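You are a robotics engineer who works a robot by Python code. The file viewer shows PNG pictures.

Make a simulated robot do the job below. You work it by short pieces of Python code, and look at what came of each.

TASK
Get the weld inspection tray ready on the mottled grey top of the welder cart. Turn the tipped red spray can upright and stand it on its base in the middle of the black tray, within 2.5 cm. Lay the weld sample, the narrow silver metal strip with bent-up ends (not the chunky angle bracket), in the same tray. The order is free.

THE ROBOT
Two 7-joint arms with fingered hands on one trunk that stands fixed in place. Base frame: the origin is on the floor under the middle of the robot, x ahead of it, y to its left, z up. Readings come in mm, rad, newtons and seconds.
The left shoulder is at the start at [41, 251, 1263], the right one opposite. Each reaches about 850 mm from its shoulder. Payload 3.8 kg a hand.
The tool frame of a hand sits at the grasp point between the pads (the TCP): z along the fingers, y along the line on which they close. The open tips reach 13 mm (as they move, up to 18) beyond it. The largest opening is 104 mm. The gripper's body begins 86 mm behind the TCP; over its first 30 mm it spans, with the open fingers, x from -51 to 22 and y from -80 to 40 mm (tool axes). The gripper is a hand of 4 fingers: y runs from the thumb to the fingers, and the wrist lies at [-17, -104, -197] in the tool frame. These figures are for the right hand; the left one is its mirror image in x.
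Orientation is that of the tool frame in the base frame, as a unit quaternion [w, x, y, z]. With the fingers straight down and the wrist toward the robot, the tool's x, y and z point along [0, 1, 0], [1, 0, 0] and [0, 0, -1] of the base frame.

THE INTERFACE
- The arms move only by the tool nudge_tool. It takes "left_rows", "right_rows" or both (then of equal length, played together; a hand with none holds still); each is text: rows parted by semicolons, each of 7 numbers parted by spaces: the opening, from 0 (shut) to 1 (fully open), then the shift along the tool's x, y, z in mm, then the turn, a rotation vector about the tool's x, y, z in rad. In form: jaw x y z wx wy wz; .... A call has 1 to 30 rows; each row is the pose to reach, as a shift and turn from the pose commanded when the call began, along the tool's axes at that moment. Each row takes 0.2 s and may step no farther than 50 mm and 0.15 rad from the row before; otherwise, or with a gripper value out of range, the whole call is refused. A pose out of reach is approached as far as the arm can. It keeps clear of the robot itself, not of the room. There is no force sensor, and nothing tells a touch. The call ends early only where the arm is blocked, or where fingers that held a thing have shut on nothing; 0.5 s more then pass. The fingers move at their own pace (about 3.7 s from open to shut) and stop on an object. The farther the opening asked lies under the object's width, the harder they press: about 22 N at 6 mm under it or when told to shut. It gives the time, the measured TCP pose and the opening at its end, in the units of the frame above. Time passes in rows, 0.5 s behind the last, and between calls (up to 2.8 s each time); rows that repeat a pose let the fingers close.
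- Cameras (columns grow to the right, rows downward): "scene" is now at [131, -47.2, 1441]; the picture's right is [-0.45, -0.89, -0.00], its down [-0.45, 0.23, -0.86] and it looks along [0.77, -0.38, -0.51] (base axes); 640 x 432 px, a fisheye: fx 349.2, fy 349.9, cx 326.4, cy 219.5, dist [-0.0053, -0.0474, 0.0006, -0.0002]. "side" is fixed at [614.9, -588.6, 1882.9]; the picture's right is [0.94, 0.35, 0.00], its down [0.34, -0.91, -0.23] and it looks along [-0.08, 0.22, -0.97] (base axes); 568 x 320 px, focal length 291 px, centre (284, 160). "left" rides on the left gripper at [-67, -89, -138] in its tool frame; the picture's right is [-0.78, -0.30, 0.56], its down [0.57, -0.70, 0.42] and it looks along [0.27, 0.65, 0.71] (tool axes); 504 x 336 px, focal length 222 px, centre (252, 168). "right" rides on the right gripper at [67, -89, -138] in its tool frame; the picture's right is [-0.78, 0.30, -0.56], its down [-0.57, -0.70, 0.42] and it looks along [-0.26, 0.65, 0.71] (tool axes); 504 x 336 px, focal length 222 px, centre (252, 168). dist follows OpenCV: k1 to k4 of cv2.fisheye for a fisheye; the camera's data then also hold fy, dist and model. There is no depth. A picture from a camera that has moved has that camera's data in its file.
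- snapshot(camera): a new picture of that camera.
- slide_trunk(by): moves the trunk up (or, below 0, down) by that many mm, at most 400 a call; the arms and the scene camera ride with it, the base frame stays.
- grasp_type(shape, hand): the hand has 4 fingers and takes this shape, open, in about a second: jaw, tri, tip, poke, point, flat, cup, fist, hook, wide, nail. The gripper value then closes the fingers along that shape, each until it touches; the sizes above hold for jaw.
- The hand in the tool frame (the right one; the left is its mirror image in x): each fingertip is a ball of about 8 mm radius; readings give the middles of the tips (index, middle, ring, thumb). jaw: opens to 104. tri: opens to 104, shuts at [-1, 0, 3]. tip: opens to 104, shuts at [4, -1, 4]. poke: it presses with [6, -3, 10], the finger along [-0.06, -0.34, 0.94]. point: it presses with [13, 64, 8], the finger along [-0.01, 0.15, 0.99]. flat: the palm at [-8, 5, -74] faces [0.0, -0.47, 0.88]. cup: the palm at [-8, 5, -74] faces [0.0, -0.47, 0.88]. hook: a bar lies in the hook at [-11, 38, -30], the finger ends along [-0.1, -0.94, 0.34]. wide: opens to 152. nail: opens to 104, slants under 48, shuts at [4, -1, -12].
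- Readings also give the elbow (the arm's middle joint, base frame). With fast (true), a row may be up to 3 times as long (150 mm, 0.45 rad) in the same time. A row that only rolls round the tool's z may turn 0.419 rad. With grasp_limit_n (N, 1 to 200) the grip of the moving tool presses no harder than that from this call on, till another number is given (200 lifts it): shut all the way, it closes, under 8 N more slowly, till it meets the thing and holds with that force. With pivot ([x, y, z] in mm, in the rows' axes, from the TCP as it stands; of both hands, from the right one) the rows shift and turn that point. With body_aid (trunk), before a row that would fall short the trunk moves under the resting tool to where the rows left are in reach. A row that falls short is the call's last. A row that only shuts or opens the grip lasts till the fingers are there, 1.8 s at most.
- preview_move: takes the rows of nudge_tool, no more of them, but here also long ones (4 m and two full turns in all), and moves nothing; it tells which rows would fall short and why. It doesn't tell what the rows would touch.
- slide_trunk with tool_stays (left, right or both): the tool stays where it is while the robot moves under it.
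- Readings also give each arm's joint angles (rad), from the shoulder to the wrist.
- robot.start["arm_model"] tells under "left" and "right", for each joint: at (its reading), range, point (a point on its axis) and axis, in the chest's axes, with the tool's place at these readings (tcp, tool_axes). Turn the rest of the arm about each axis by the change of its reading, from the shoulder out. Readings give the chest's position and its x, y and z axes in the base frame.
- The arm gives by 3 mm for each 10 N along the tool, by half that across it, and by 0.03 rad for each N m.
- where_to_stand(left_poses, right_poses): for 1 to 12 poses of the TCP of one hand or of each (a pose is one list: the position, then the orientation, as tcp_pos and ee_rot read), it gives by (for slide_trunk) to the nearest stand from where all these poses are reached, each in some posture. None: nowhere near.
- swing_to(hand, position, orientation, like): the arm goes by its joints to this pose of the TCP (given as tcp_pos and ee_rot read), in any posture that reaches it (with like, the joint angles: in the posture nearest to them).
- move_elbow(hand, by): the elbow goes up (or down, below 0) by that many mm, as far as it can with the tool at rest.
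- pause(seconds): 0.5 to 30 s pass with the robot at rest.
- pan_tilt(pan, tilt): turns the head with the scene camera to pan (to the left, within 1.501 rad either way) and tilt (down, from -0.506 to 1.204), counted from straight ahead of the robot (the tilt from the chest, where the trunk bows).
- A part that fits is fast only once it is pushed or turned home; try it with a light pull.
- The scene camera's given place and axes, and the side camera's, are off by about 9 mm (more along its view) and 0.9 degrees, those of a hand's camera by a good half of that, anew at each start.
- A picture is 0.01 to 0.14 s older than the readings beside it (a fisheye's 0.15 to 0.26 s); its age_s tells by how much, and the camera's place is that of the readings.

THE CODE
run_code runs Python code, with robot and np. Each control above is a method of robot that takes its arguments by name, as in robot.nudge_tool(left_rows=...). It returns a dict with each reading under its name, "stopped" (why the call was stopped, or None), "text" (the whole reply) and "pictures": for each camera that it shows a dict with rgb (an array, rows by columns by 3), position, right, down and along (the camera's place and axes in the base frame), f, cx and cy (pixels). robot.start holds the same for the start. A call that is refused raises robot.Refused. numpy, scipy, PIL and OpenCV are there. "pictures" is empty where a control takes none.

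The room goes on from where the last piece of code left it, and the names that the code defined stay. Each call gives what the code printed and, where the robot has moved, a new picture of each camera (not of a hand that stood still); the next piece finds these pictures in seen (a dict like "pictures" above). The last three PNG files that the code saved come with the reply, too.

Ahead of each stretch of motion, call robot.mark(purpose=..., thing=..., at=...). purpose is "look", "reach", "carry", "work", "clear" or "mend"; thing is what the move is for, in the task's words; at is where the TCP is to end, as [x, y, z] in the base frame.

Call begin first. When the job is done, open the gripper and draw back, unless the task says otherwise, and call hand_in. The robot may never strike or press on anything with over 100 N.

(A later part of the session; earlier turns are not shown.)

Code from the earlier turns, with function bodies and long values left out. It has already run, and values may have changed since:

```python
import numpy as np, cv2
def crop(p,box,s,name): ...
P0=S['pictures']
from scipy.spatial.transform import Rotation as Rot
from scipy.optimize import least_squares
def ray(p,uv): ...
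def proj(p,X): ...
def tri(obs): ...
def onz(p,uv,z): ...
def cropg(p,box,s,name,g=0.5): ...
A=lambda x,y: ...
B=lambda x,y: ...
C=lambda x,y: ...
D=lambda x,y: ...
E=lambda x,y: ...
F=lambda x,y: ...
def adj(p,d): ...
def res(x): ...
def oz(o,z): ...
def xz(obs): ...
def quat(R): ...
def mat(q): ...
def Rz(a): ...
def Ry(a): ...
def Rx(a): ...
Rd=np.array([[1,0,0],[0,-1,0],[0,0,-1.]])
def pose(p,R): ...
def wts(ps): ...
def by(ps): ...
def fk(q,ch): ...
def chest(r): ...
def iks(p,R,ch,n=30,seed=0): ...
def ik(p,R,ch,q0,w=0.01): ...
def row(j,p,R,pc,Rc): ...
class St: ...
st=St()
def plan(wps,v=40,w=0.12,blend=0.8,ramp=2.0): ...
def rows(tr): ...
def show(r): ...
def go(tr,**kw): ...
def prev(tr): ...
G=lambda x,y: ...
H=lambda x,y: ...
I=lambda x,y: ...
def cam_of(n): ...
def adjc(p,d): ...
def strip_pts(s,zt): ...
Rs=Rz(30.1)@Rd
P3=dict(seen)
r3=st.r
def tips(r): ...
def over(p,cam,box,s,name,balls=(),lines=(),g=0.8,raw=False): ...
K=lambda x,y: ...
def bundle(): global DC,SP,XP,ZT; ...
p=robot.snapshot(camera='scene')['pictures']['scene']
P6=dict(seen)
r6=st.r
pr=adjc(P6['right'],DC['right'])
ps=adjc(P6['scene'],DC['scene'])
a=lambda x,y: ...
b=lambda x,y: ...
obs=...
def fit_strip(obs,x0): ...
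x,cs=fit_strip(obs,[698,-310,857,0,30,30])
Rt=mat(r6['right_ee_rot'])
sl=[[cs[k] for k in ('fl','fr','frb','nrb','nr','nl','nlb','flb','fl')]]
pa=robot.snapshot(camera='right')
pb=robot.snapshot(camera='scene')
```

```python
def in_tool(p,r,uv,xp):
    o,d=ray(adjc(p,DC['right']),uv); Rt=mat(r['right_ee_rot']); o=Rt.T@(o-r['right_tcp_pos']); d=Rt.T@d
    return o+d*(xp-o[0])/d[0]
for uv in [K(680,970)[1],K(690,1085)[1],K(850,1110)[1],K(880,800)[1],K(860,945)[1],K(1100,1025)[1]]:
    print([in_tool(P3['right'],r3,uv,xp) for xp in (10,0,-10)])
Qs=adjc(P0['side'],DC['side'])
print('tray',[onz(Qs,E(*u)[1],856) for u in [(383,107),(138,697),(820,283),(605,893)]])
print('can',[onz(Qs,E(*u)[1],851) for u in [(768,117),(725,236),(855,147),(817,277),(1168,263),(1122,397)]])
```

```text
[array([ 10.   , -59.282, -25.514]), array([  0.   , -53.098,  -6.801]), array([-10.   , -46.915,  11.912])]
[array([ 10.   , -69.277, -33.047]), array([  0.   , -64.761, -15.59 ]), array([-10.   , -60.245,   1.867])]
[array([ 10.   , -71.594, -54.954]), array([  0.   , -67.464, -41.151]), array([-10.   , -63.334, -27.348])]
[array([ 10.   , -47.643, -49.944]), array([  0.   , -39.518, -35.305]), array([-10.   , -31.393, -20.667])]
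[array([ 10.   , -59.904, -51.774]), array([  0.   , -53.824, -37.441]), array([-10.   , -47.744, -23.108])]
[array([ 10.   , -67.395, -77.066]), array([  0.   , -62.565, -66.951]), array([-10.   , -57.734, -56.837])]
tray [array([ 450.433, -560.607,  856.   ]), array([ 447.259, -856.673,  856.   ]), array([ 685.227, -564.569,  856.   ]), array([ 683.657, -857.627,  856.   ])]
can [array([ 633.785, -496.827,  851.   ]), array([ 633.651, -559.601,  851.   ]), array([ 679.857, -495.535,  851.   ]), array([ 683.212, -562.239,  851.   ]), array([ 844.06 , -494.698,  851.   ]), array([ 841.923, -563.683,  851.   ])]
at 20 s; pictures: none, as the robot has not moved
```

```python
robot.mark(purpose='carry',thing='weld sample',at=[534,-640,818])
tr=plan([((680,-340,905),Rs,0,20),((640,-420,938),Rs,0,27),((545,-618,932),Rs,0,28),((534,-640,895),Rs,0,22),((534,-640,852),Rs,0,16),((534,-640,819),Rs,0,8)],blend=0.9)
for p,R,j in tr: print(np.round(p),end=' ')
if prev(tr):
    r=go(tr)
    p=robot.snapshot(camera='right')['pictures']['right']
    cropg(p,(130,90,350,320),5,'a.png',0.7)
```

```text
[ 693. -314.  856.] [ 691. -317.  862.] [ 688. -324.  875.] [ 683. -334.  891.] [ 676. -348.  905.] [ 666. -367.  916.] [ 655. -389.  925.] [ 644. -412.  933.] [ 632. -436.  936.] [ 620. -461.  937.] [ 608. -486.  936.] [ 596. -511.  935.] [ 584. -536.  934.] [ 572. -561.  934.] [ 561. -586.  932.] [ 550. -608.  928.] [ 542. -624.  917.] [ 537. -634.  901.] [ 535. -639.  884.] [ 534. -640.  869.] [ 534. -640.  855.] [ 534. -640.  845.] [ 534. -640.  836.] [ 534. -640.  829.] [ 534. -640.  823.] [ 534. -640.  820.] [ 534. -640.  819.] 27 every row is in reach
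right fingertips at the last pose, as now bent (base frame): [[553.0, -656.0, 831.0], [523.0, -643.0, 876.0], [505.0, -651.0, 883.0], [520.0, -617.0, 832.0]]
stopped stopped in row 10 (right hand): the held thing left the tool; the commanded pose is now the measured one
time_s 21.8
right_tcp_pos [632.1, -433.8, 935.3]
right_ee_rot [0.001, 0.966, 0.259, 0.0]
right_finger_gap 15.1
right_fingertips [[8.0, 12.3, -12.2], [-10.7, -3.2, -46.2], [-29.9, -7.2, -54.6], [1.6, -16.7, -12.7]]
right_joint angles [1.918, 0.972, -1.34, 1.614, 0.955, -1.89, 1.492]
right_elbow [322.8, -500.0, 1049.2]
chest position [100.3, -1.8, 1023.4]
left_tcp_pos [428.1, -55.6, 892.0]
at 22 s; pictures: scene, right, side, a.png
```

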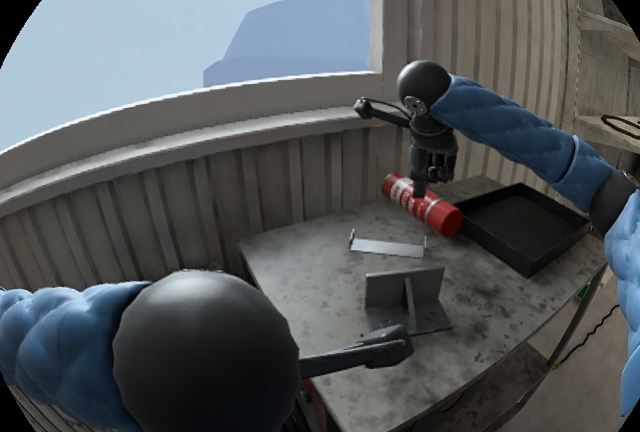

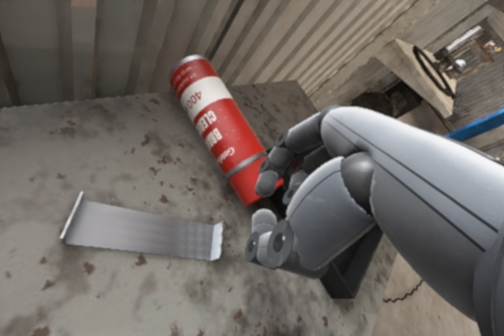

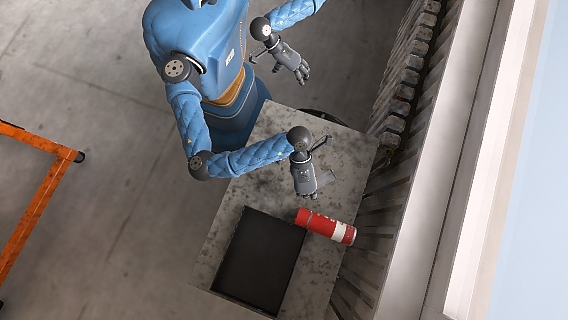

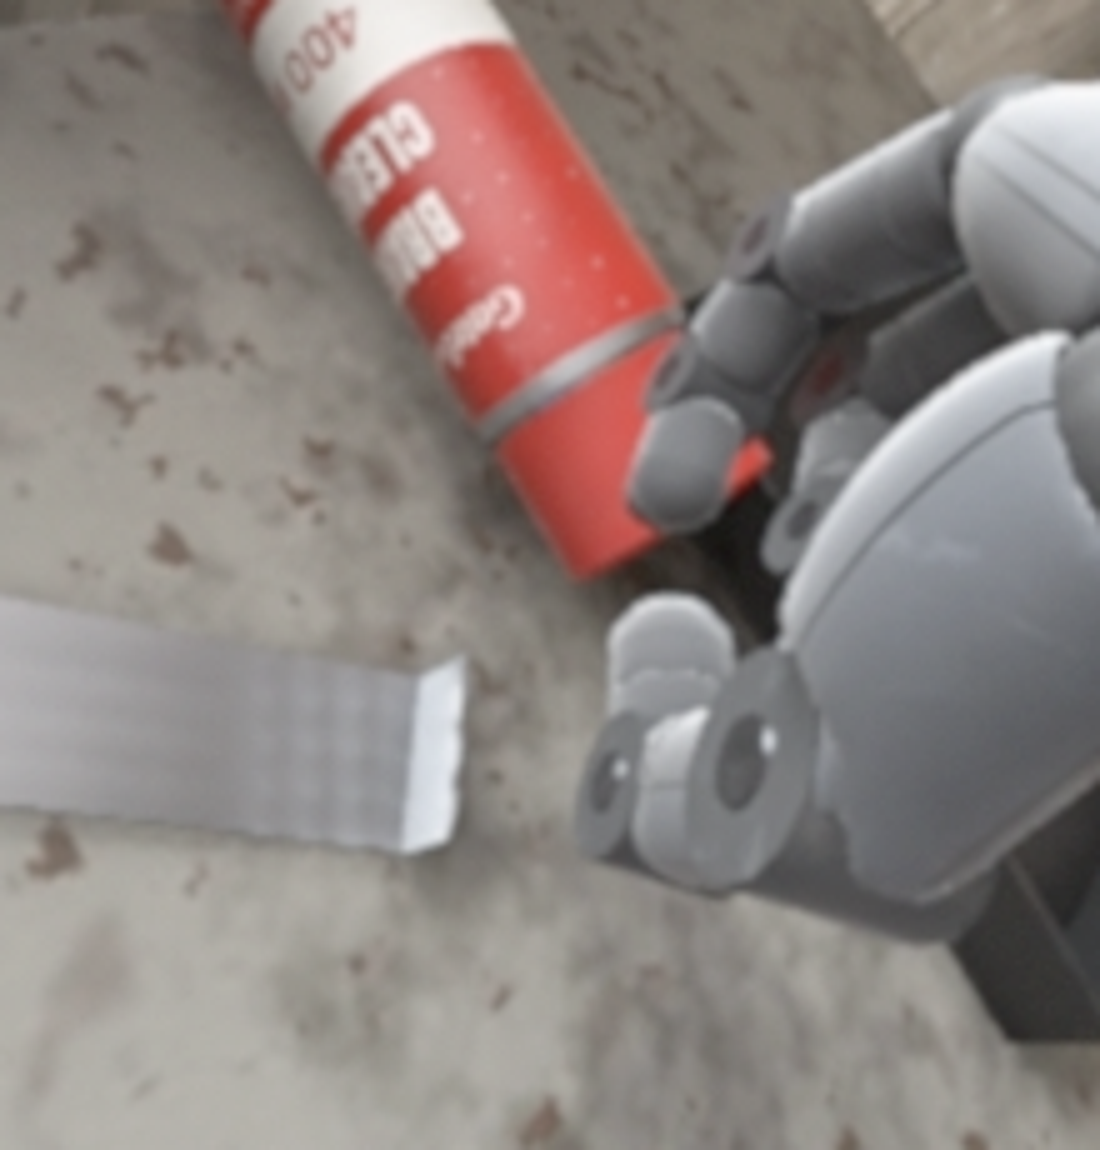

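```python
P7=dict(seen); r7=st.r
crop(P7['right'],(50,170,240,280),7,'a.png')
cropg(P7['scene'],(335,160,475,290),9,'b.png',0.7)
crop(P7['right'],(150,40,310,220),6,'c.png')
```

```text
at 22 s; pictures: a.png, b.png, c.png
```

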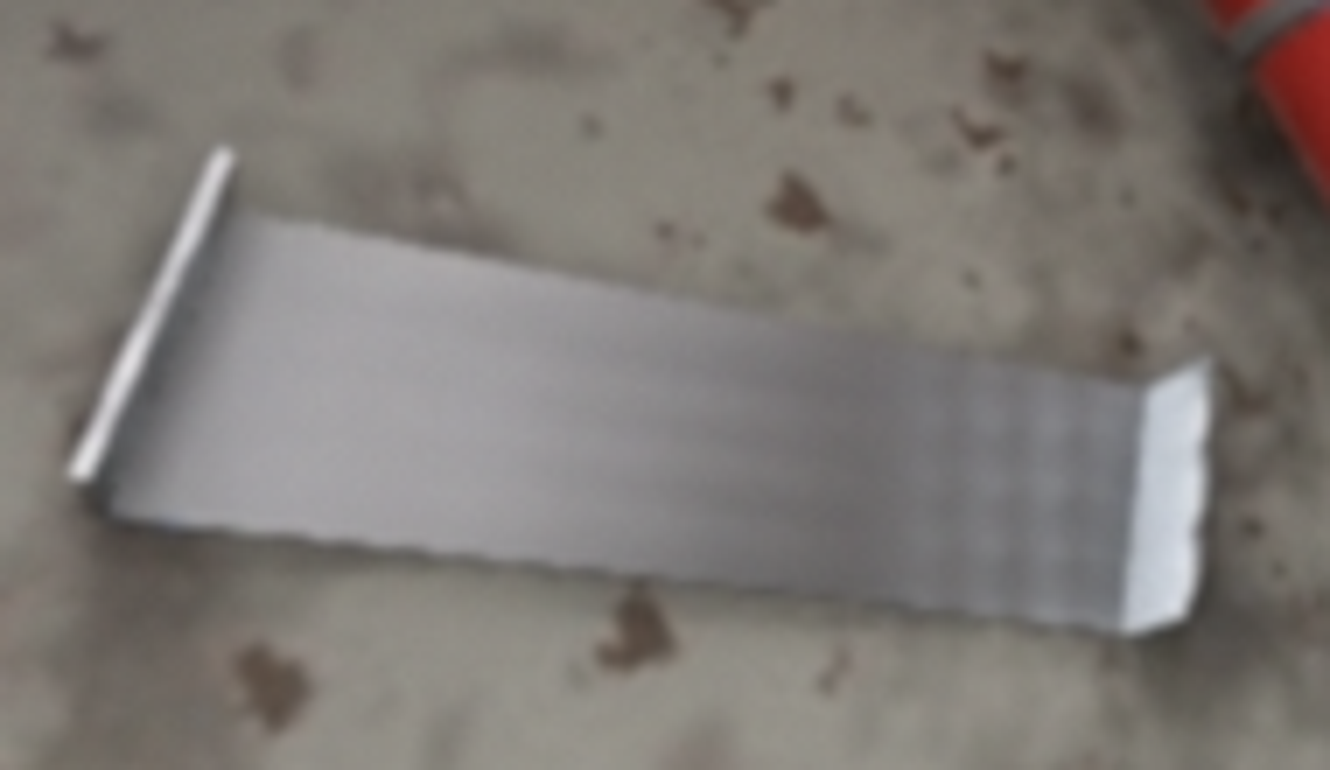

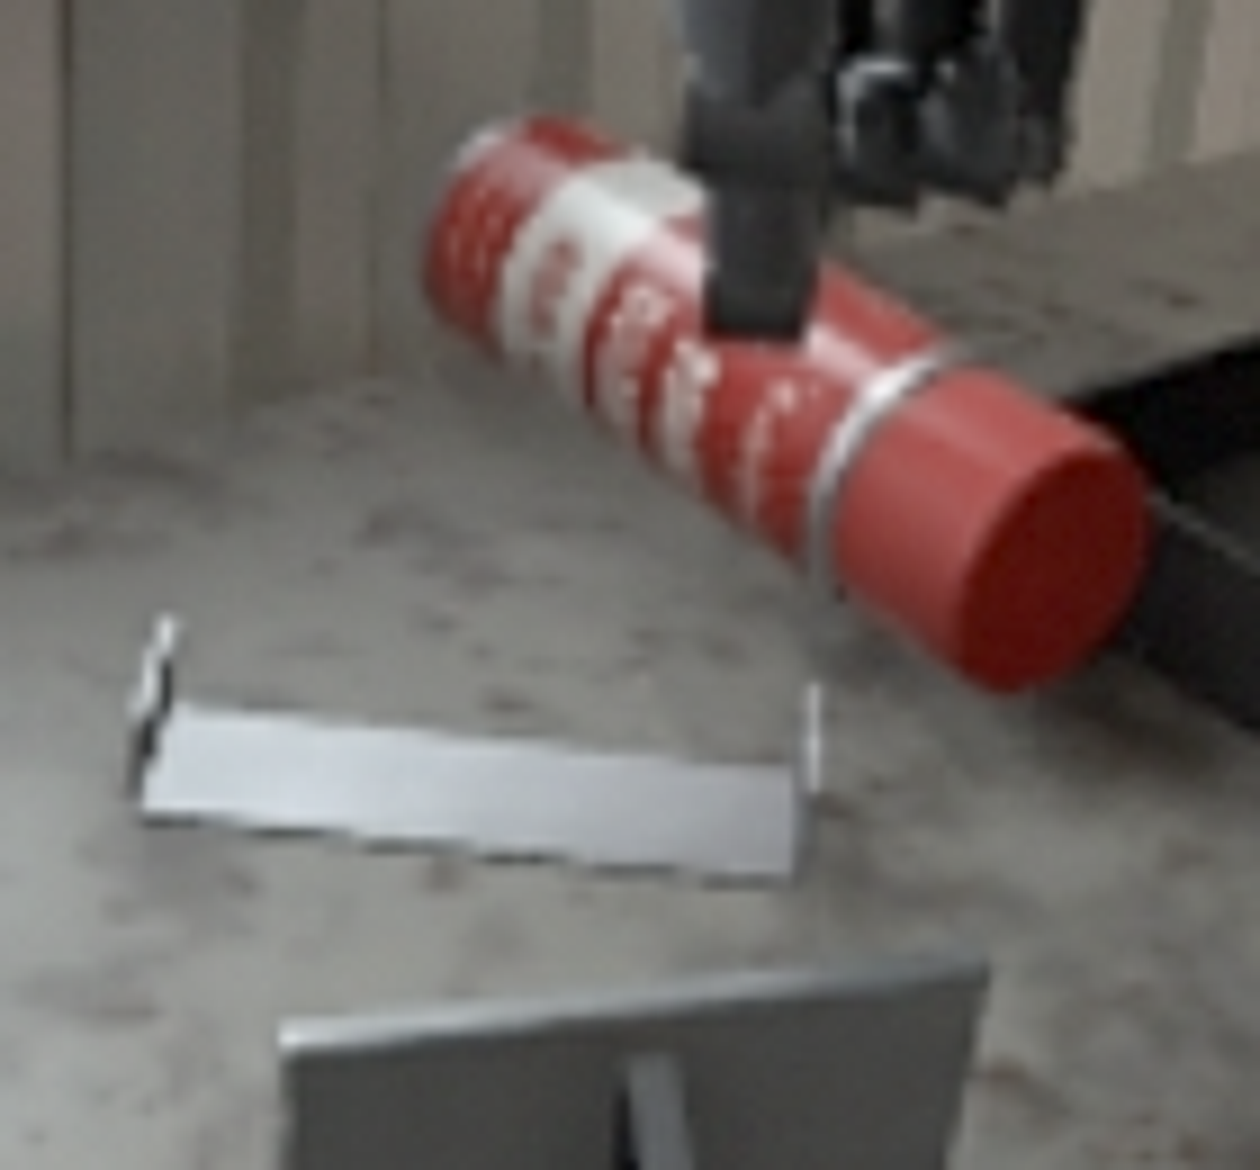

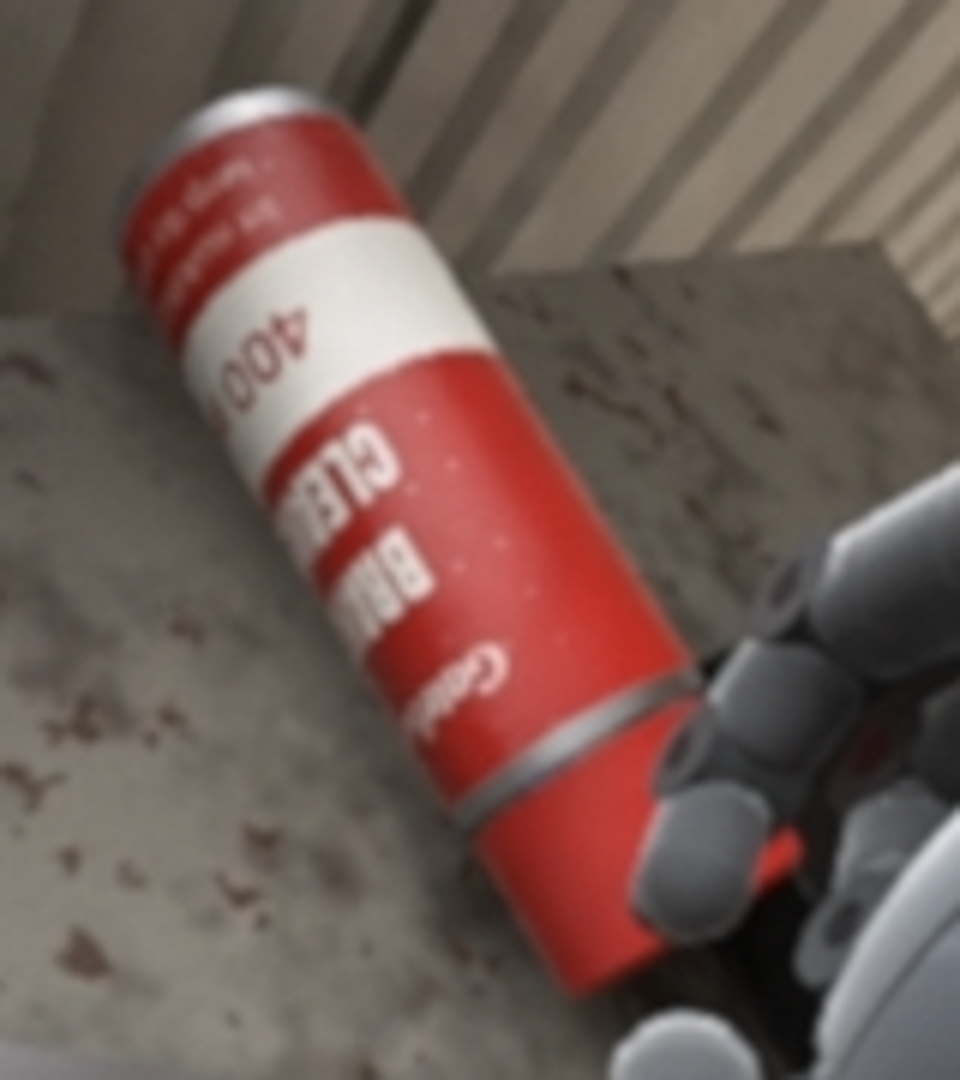

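```python
pr=adjc(P7['right'],DC['right']); ps=adjc(P7['scene'],DC['scene'])
a=lambda x,y:(pr,np.array([50+x/7,170+y/7])); b=lambda x,y:(ps,np.array([335+x/9,160+y/9]))
obs={'flb':[a(107,515),b(138,810)],'frb':[a(236,207),b(172,703)],'fl':[a(78,480),b(138,715)],'fr':[a(226,148),b(170,617)],'nlb':[a(1125,634),b(797,878)],'nrb':[a(1145,388),b(803,768)],'nr':[a(1212,360),b(815,683)],'nl':[a(1190,614),b(812,792)]}
for k in obs: print(k,tri(obs[k]),onz(*obs[k][0],820.5 if k.endswith('b') else 841))
x,cs=fit_strip(obs,[630,-360,818,0,0,55])
print('check spots',onz(*a(797,205),818.4),XP['sp10'],onz(*a(75,43),818.4),XP['sp9'])
print('bracket',proj(ps,XP['Br_tl']),b(282,1038)[1],proj(ps,XP['Br_tr']),b(988,958)[1])
```

```text
flb (array([ 694.547, -325.383,  818.607]), [0.9, 0.9]) [ 693.639 -326.082  820.5  ]
frb (array([ 725.492, -351.594,  819.102]), [0.5, 0.5]) [ 724.77  -351.788  820.5  ]
fl (array([ 694.544, -324.196,  842.578]), [0.4, 0.4]) [ 694.664 -324.551  841.   ]
fr (array([ 726.141, -350.675,  840.962]), [0.3, 0.3]) [ 725.95  -350.913  841.   ]
nlb (array([ 605.741, -428.226,  820.551]), [0.2, 0.2]) [ 605.622 -428.482  820.5  ]
nrb (array([ 636.535, -455.147,  819.703]), [0.7, 0.7]) [ 636.87 -453.93  820.5 ]
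nr (array([ 635.406, -454.769,  842.501]), [0.2, 0.2]) [ 635.251 -455.922  841.   ]
nl (array([ 605.511, -428.683,  841.953]), [0.6, 0.6]) [ 605.043 -429.811  841.   ]
[ 665.424 -390.259  818.268   -1.115    0.398   49.29 ] 1.6609666124113431
check spots [ 693.03  -418.122  818.4  ] [ 637.159 -411.084  818.396] [ 754.848 -345.026  818.4  ] [ 755.096 -344.514  818.36 ]
bracket [367.292 275.267] [366.333 275.333] [444.679 266.193] [444.778 266.444]
at 22 s; pictures: none, as the robot has not moved
```

```python
Rt=Rz(-40.7)@Rd@Rx(7)
st.j=1.0
tab=np.array([620.5,-442.3,0])
g=tab+[0,0,834]-Rt@np.array([-1,0,3.5])*[1,1,0]; print(g)
tr=plan([(g+[0,0,72],Rt,0.5),(g+[0,0,28],Rt,0.25,14)],w=0.135)
n=len(tr); tr=[(p,R,float(np.interp(i+1,[0,n-2],[1,0.24]))) for i,(p,R,j) in enumerate(tr)]
ok=prev(tr+[(g,Rt,0.24)])
if ok:
    robot.mark(purpose='mend',thing='weld sample',at=[float(v) for v in g])
    r=robot.grasp_type(shape='tri',hand='right'); print(r['right_fingertips'])
    r=go(tr,grasp_limit_n=200); print(tips(r))
```

```text
[ 620.98  -443.275  834.   ]
17 every row is in reach
right fingertips at the last pose, as now bent (base frame): [[623.0, -454.0, 844.0], [611.0, -439.0, 880.0], [599.0, -424.0, 888.0], [630.0, -435.0, 849.0]]
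[[11.8, 53.3, 5.1], [-10.4, 53.2, 3.8], [-29.9, -7.2, -54.6], [-0.8, -58.5, 2.5]]
stopped None
time_s 26.7
right_tcp_pos [622.6, -443.4, 862.9]
right_ee_rot [-0.056, 0.935, -0.348, 0.023]
right_finger_gap 23.9
right_fingertips [[9.3, 20.1, 4.3], [-10.6, 20.2, 3.7], [-30.2, -6.7, -53.8], [-0.3, -21.8, 2.8]]
right_joint angles [2.169, 0.709, -2.046, 1.117, 1.637, -1.916, 2.581]
right_elbow [365.7, -437.9, 1096.5]
chest position [100.6, -1.9, 1023.2]
left_tcp_pos [427.9, -56.0, 892.1]
[[ 616.947 -464.201  856.24 ]
 [ 601.778 -451.315  856.743]
 [ 599.686 -423.393  916.993]
 [ 636.747 -426.577  862.754]]
at 27 s; pictures: scene, right, side
```

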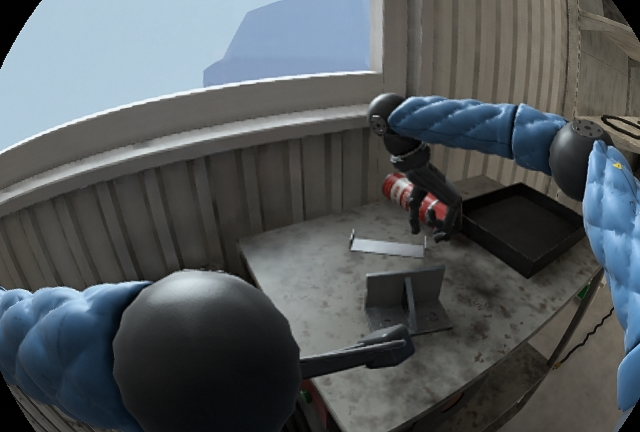

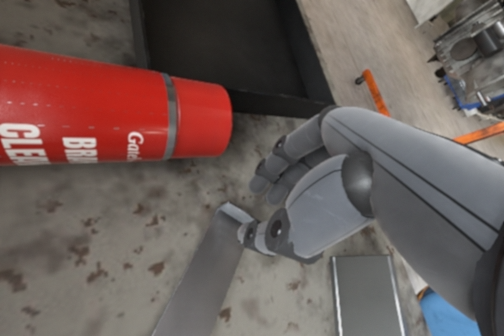

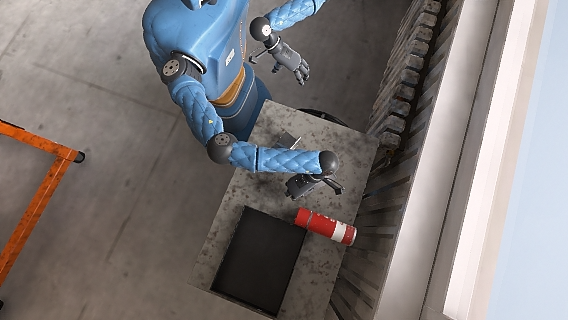

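```python
P8=dict(seen); r8=st.r
pr=adjc(P8['right'],DC['right'])
print(proj(pr,[635.3,-455.3,842]),proj(pr,[636.7,-454.5,820.5]))
g=np.array([620.6,-443.2,833.5])
tr=[(g+[0,0,dz],Rt,0.24) for dz in (23,13,5,1,0)]+[(g,Rt,0.0)]*2
r=go(tr); print(tips(r))
p=robot.snapshot(camera='right')['pictures']['right']
cropg(p,(170,130,330,290),6,'a.png',0.7)
p=robot.snapshot(camera='scene')['pictures']['scene']
cropg(p,(340,190,470,280),9,'b.png',0.55)
```

```text
[233.78  199.704] [222.3   206.092]
stopped None
time_s 29.3
right_tcp_pos [621.4, -444.1, 833.1]
right_ee_rot [-0.057, 0.935, -0.349, 0.022]
right_finger_gap 0.0
right_fingertips [[6.9, 5.9, 4.3], [-11.3, 5.3, 2.5], [-29.9, -6.6, -57.0], [0.0, -6.9, 2.3]]
right_joint angles [2.119, 0.719, -2.042, 1.134, 1.621, -1.873, 2.604]
right_elbow [364.5, -444.3, 1080.5]
chest position [100.6, -2.0, 1023.1]
left_tcp_pos [427.9, -56.0, 892.1]
[[ 623.123 -452.653  828.122]
 [ 609.62  -440.441  829.957]
 [ 598.492 -424.759  890.439]
 [ 626.073 -438.716  831.659]]
at 29 s; pictures: scene, right, side, a.png, b.png
```

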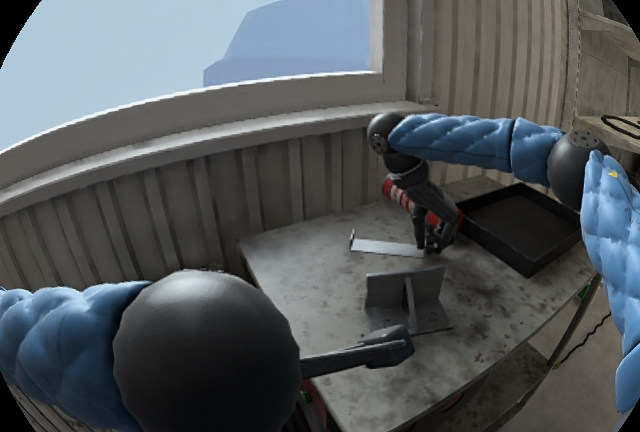

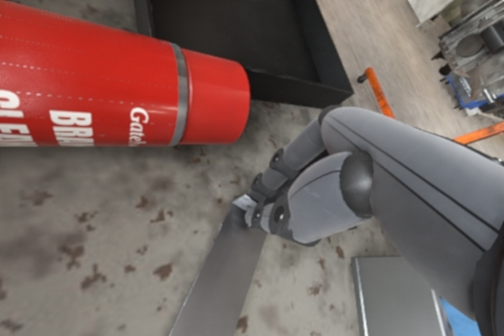

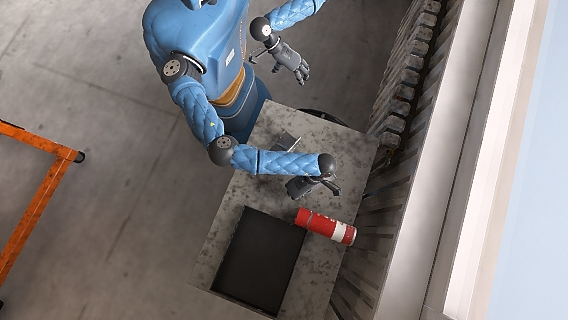

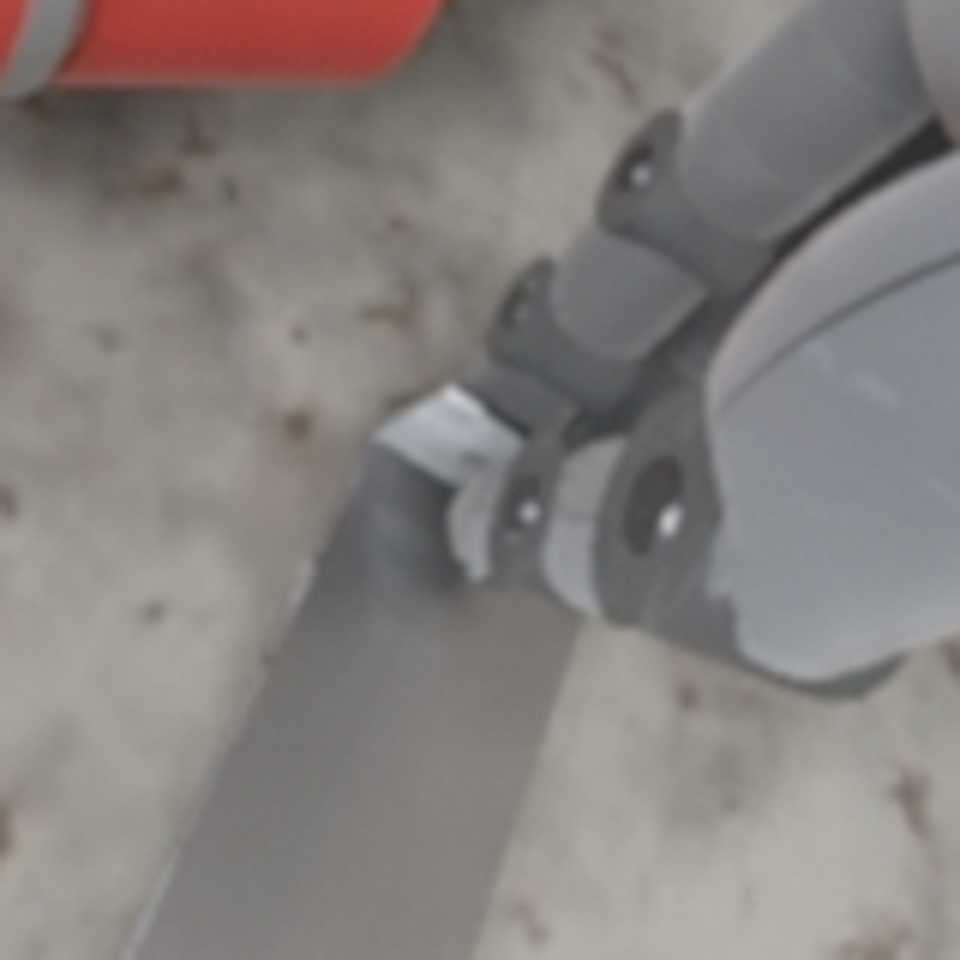

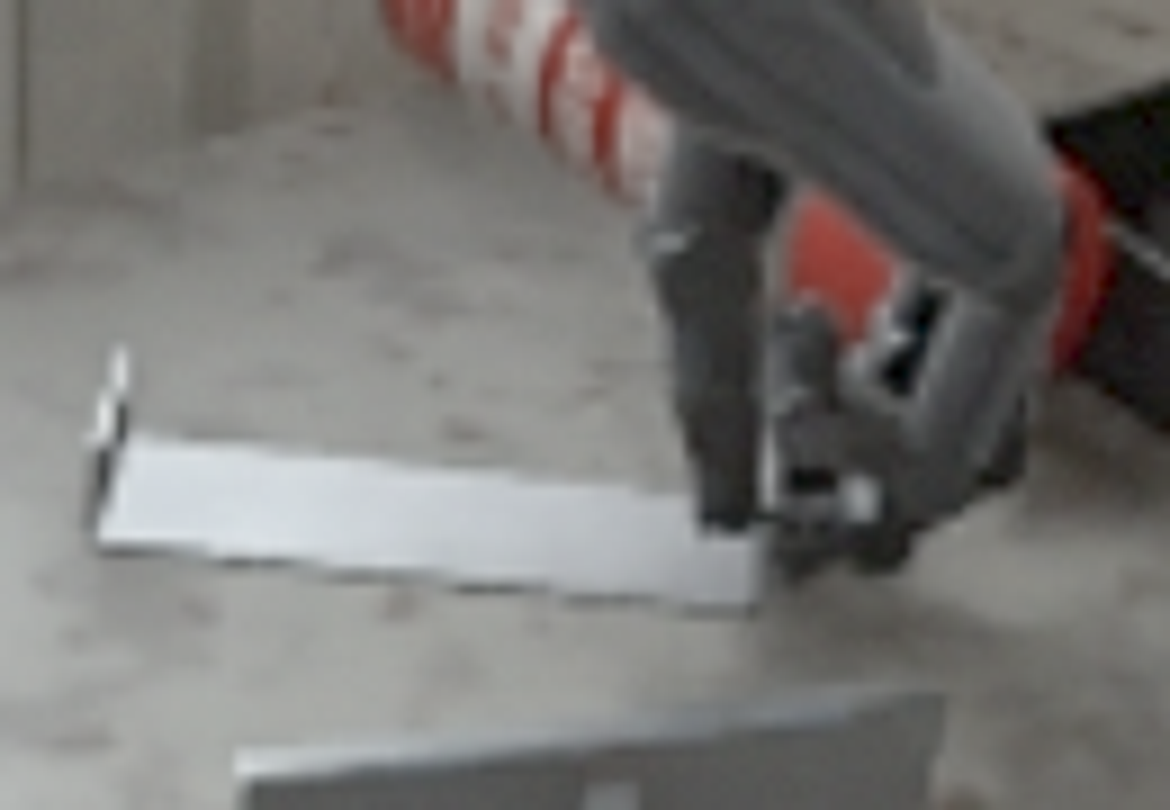

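```python
P9=dict(seen); r9=st.r
robot.mark(purpose='carry',thing='weld sample',at=[493,-745,837])
r=go([(g+[0,0,dz],Rt,0.0) for dz in (4,12,22,33,43,48)])
p=robot.snapshot(camera='right')['pictures']['right']
cropg(p,(170,130,330,290),6,'a.png',0.7)
p=robot.snapshot(camera='scene')['pictures']['scene']
cropg(p,(340,170,470,280),9,'b.png',0.55)
```

```text
stopped None
time_s 31.0
right_tcp_pos [622.3, -443.6, 881.3]
right_ee_rot [-0.056, 0.935, -0.348, 0.022]
right_finger_gap 0.0
right_fingertips [[6.9, 5.9, 4.3], [-11.3, 5.3, 2.5], [-30.4, -5.1, -63.8], [0.0, -6.9, 2.3]]
right_joint angles [2.204, 0.702, -2.051, 1.105, 1.646, -1.946, 2.562]
right_elbow [363.2, -440.5, 1104.2]
chest position [100.7, -1.9, 1023.1]
left_tcp_pos [428.0, -56.0, 892.1]
at 31 s; pictures: scene, right, side, a.png, b.png
```

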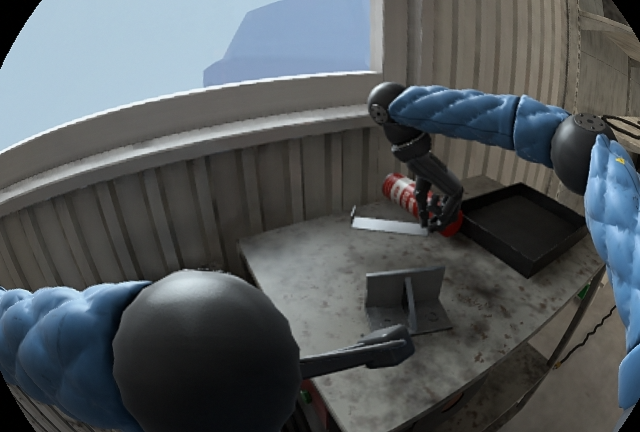

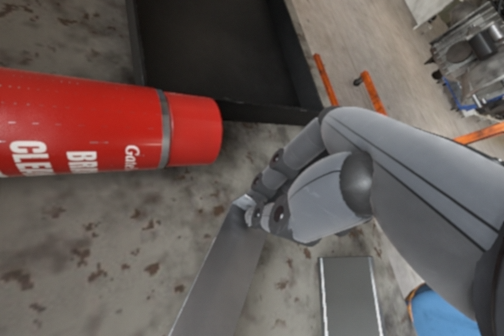

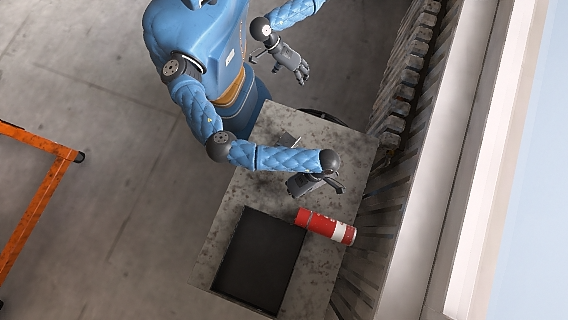

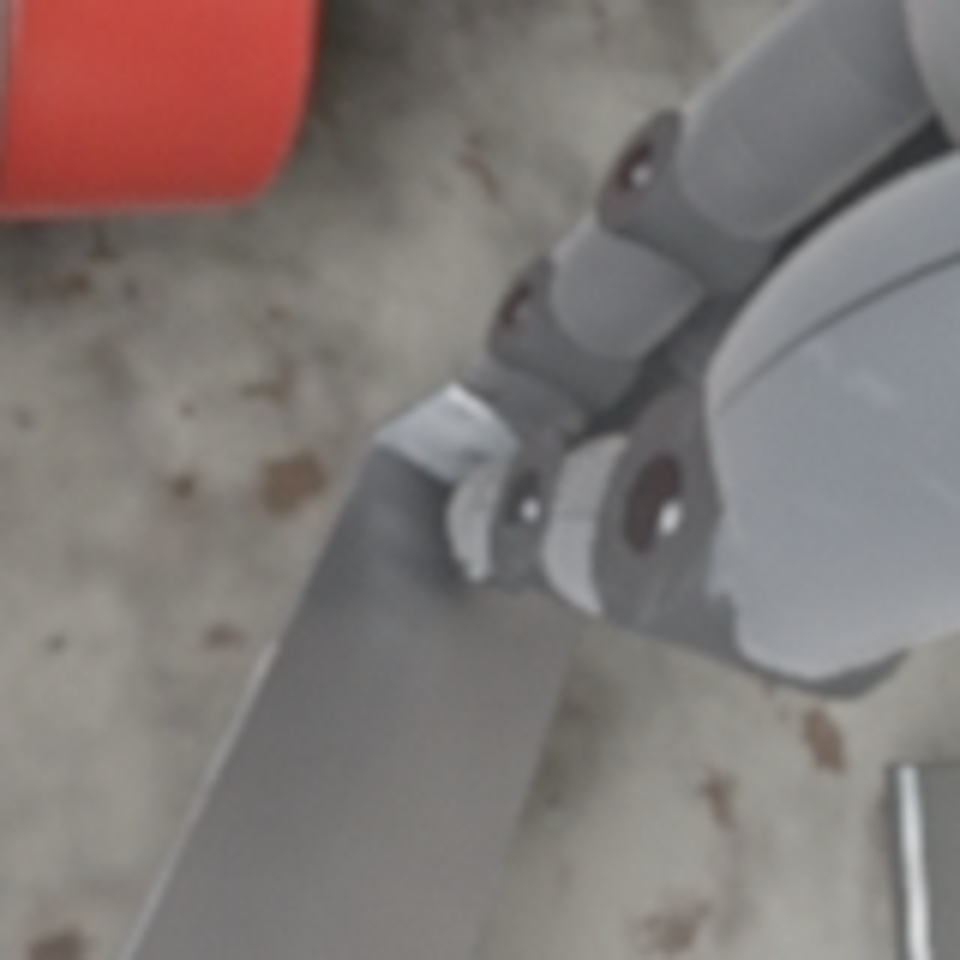

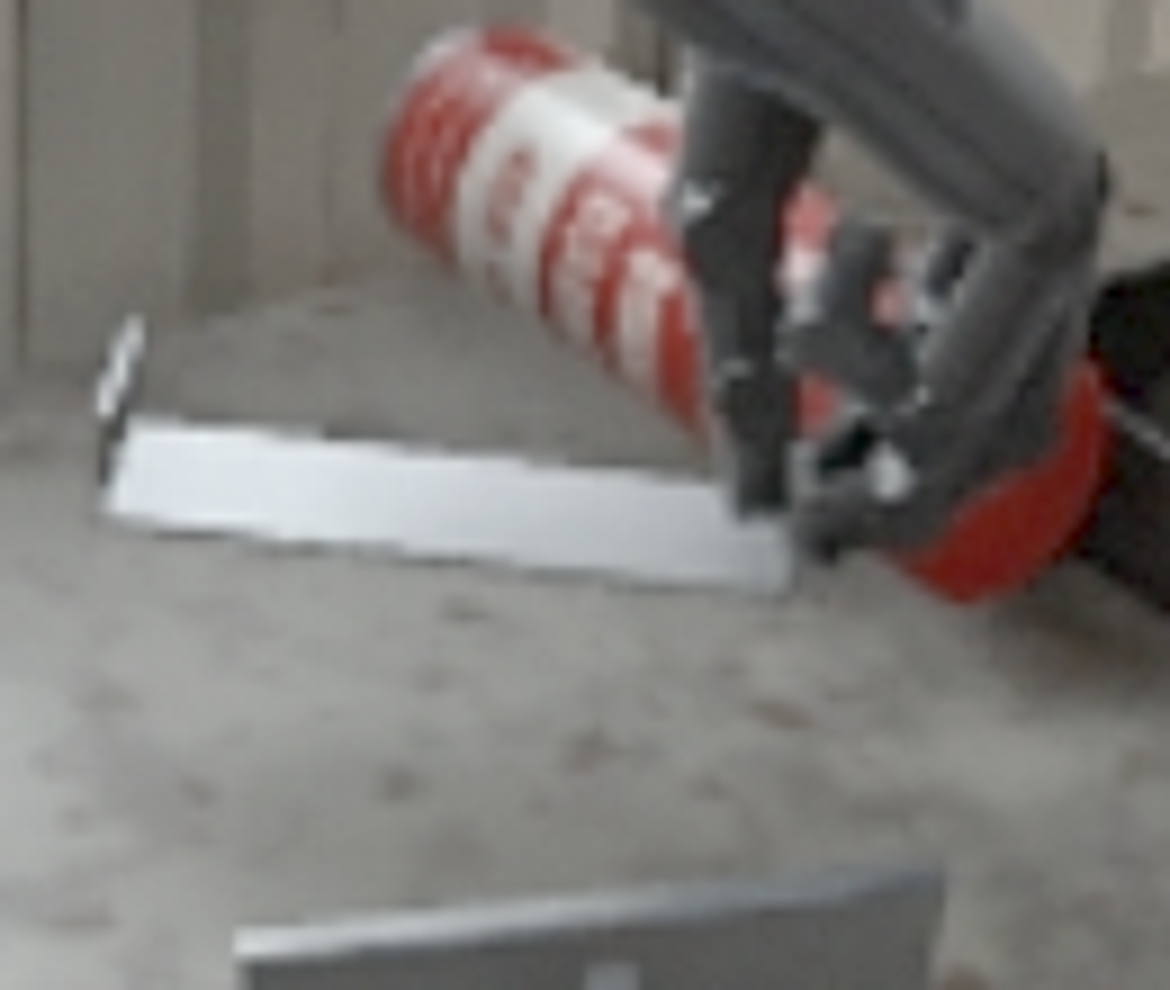

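```python
P10=dict(seen); r10=st.r
def in_tool2(p,cam,r,uv,xp):
    o,d=ray(adjc(p,DC[cam]),uv); R_=mat(r['right_ee_rot']); o=R_.T@(o-r['right_tcp_pos']); d=R_.T@d
    return o+d*(xp-o[0])/d[0]
print('ring knuckle',in_tool2(P10['scene'],'scene',r10,(340+890/9,170+480/9),-43))
Rp=Rz(6)@Rd@Rx(7)
tr=plan([((598,-485,912),Rz(-33)@Rd@Rx(7),0,26),((512,-755,908),Rz(3)@Rd@Rx(7),0,34),((503,-782,885),Rp,0,24),((503,-782,858),Rp,0,16)])
if prev(tr+[(np.array([503,-782,836.]),Rp,0)]):
    r=go(tr)
    p=robot.snapshot(camera='right')['pictures']['right']
    cropg(p,(100,60,420,336),3,'a.png',0.6)
    p=robot.snapshot(camera='scene')['pictures']['scene']
    cropg(p,(450,160,610,290),7,'b.png',0.55)
    p=robot.snapshot(camera='side')['pictures']['side']
    cropg(p,(170,190,330,320),7,'c.png',0.55)
```

```text
ring knuckle [-43.     10.439 -26.451]
18 every row is in reach
right fingertips at the last pose, as now bent (base frame): [[510.0, -787.0, 831.0], [492.0, -789.0, 832.0], [473.0, -788.0, 900.0], [502.0, -775.0, 834.0]]
stopped None
time_s 35.5
right_tcp_pos [501.8, -781.8, 858.3]
right_ee_rot [-0.059, 0.997, 0.05, -0.003]
right_finger_gap 0.0
right_fingertips [[6.9, 5.9, 4.3], [-11.3, 5.3, 2.5], [-30.1, -3.8, -64.0], [0.0, -6.9, 2.3]]
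right_joint angles [2.307, 1.332, -2.068, 0.956, 1.208, -1.358, 1.108]
right_elbow [208.9, -555.9, 1056.1]
chest position [99.5, -3.2, 1023.1]
left_tcp_pos [427.9, -56.0, 892.1]
at 35 s; pictures: scene, right, side, a.png, b.png, c.png
```

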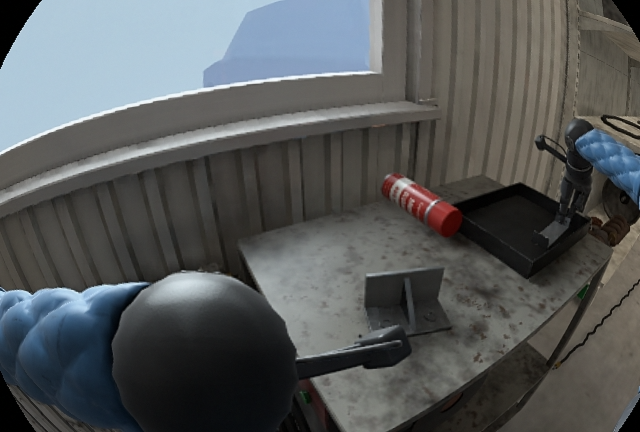

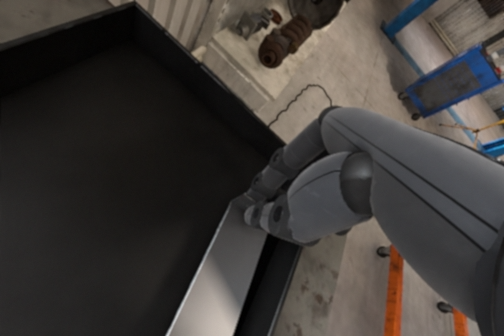

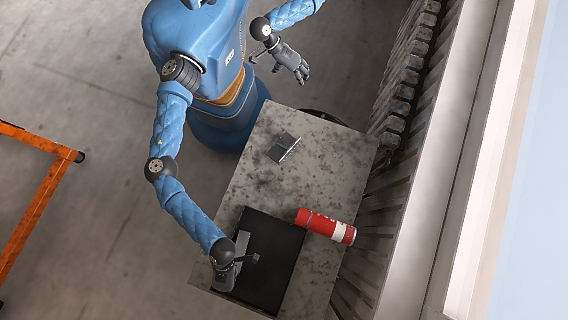

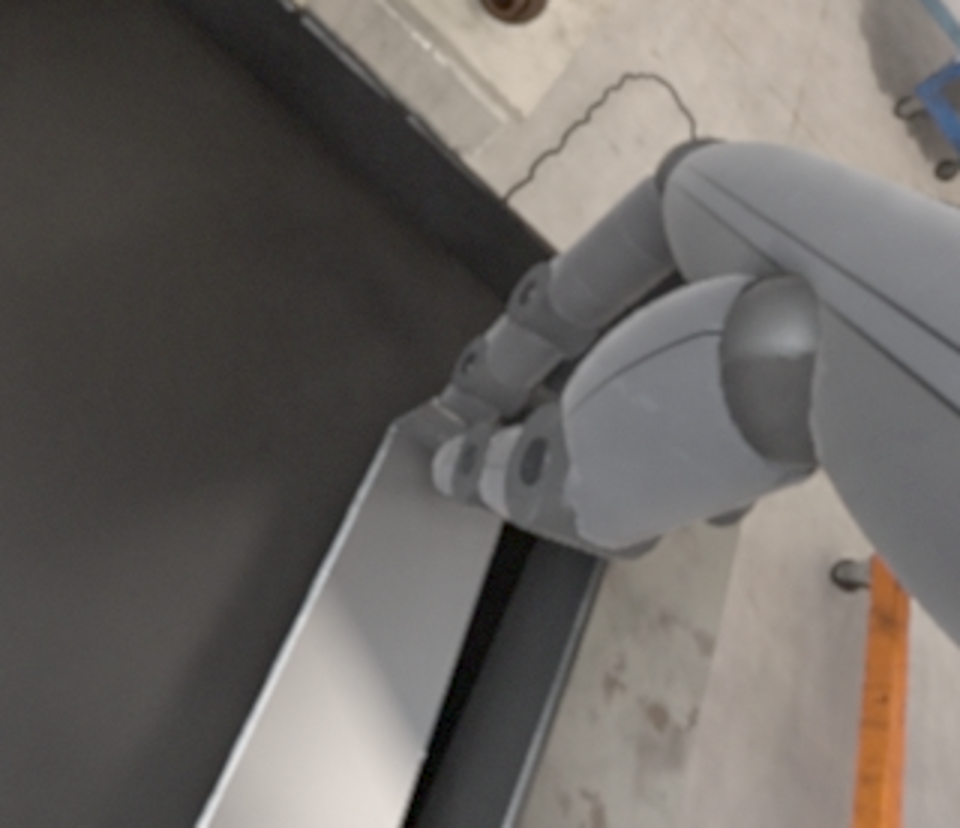

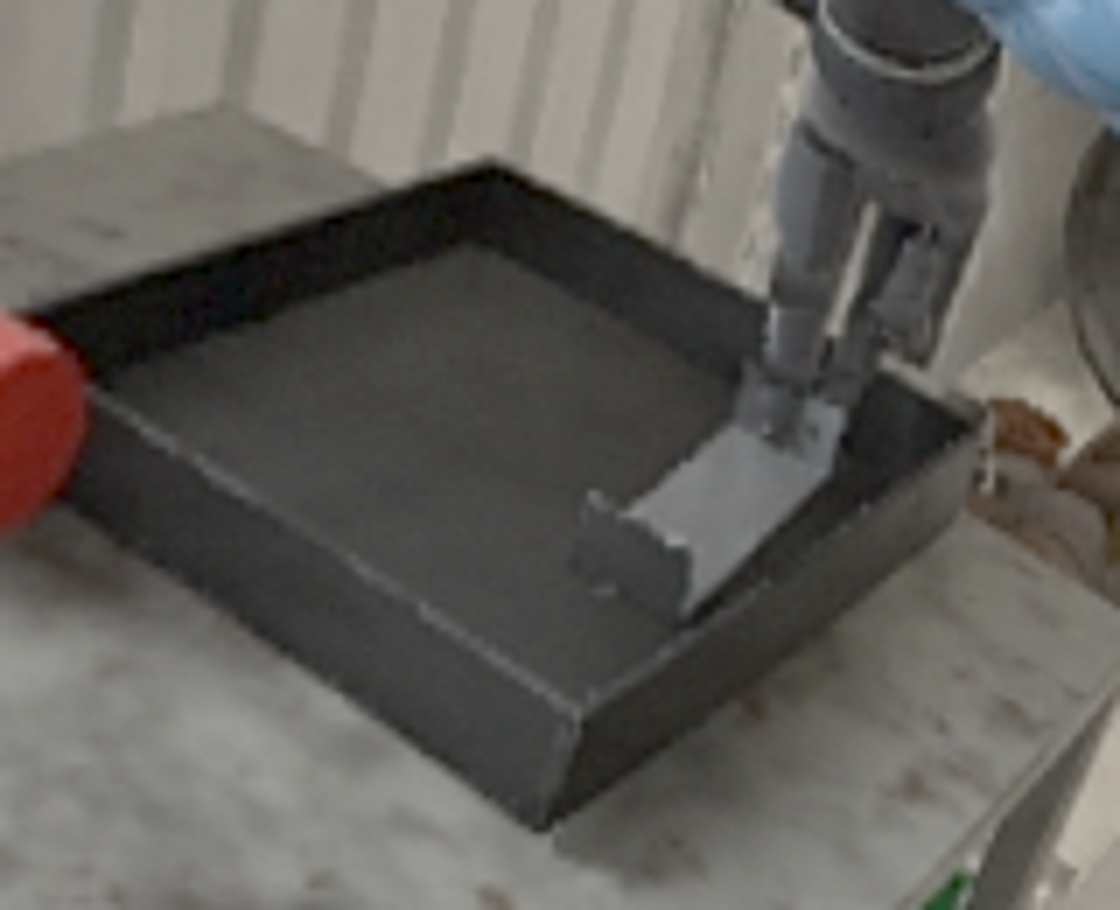

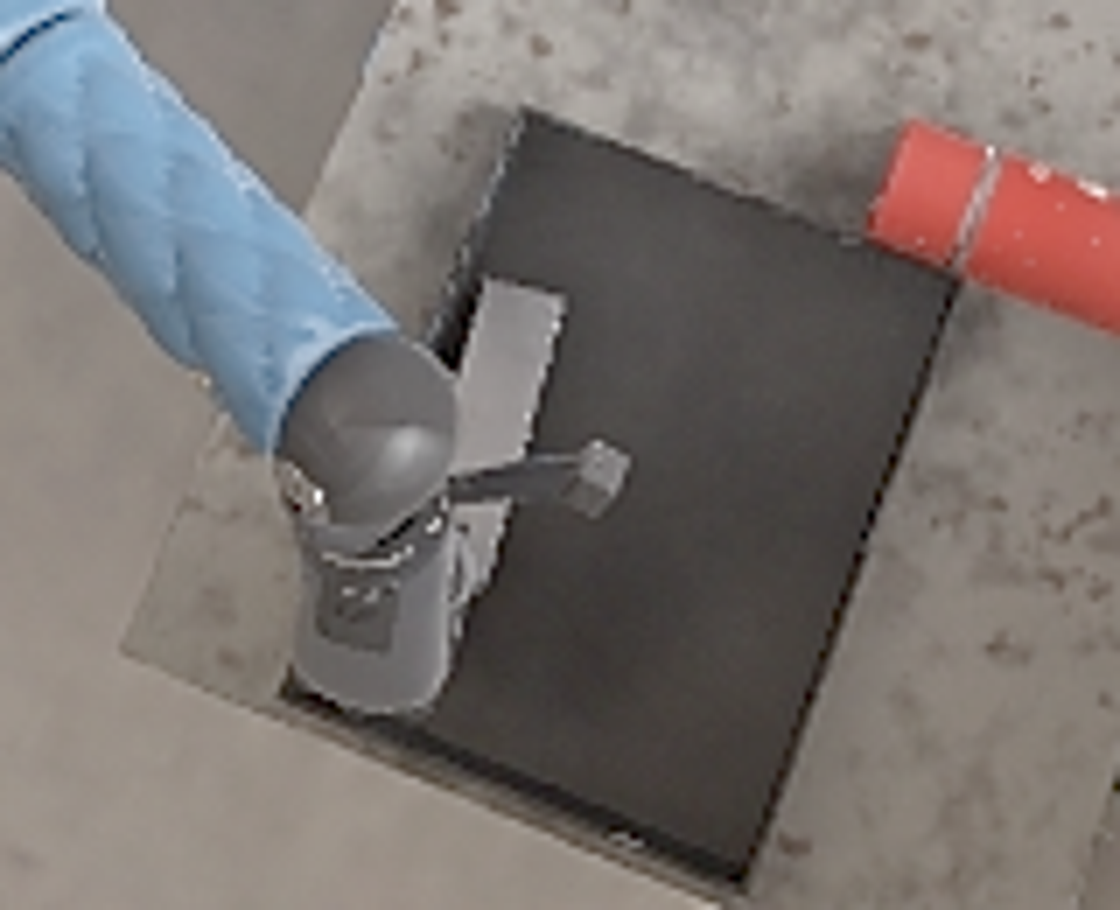

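```python
P11=dict(seen); r11=st.r
pr=adjc(P11['right'],DC['right']); ps=adjc(P11['scene'],DC['scene'])
b=lambda x,y:(ps,np.array([450+x/7,160+y/7]))
print('fr top',tri([(pr,(135,2)),b(492,157),(Qs,E(605,893)[1])]),'floor',tri([(pr,(135,38)),b(468,245)]))
print('near rim',onz(pr,(300,248.3),856),onz(pr,(270,333.3),856),'right rim',onz(pr,(283,143),856),onz(pr,(200,62),856))
r=go([(np.array([503,-782,z]),Rp,0) for z in (852,845,840,837,835.5)])
```

```text
fr top (array([ 685.117, -857.219,  855.973]), [1.5, 1.5, 1.5]) floor (array([ 693.156, -869.746,  809.772]), [1.8, 1.8])
near rim [ 452.642 -777.276  856.   ] [ 453.39 -713.53  856.  ] right rim [ 511.615 -856.286  856.   ] [ 618.501 -859.688  856.   ]
stopped None
time_s 36.8
right_tcp_pos [502.5, -781.8, 838.3]
right_ee_rot [-0.059, 0.997, 0.05, -0.002]
right_finger_gap 0.0
right_fingertips [[6.9, 5.9, 4.3], [-11.3, 5.3, 2.5], [-30.1, -3.8, -64.0], [0.0, -6.9, 2.3]]
right_joint angles [2.25, 1.34, -2.066, 0.967, 1.22, -1.309, 1.138]
right_elbow [205.3, -558.1, 1044.4]
chest position [99.1, -2.7, 1023.2]
left_tcp_pos [427.6, -55.7, 892.4]
at 37 s; pictures: scene, right, side
```

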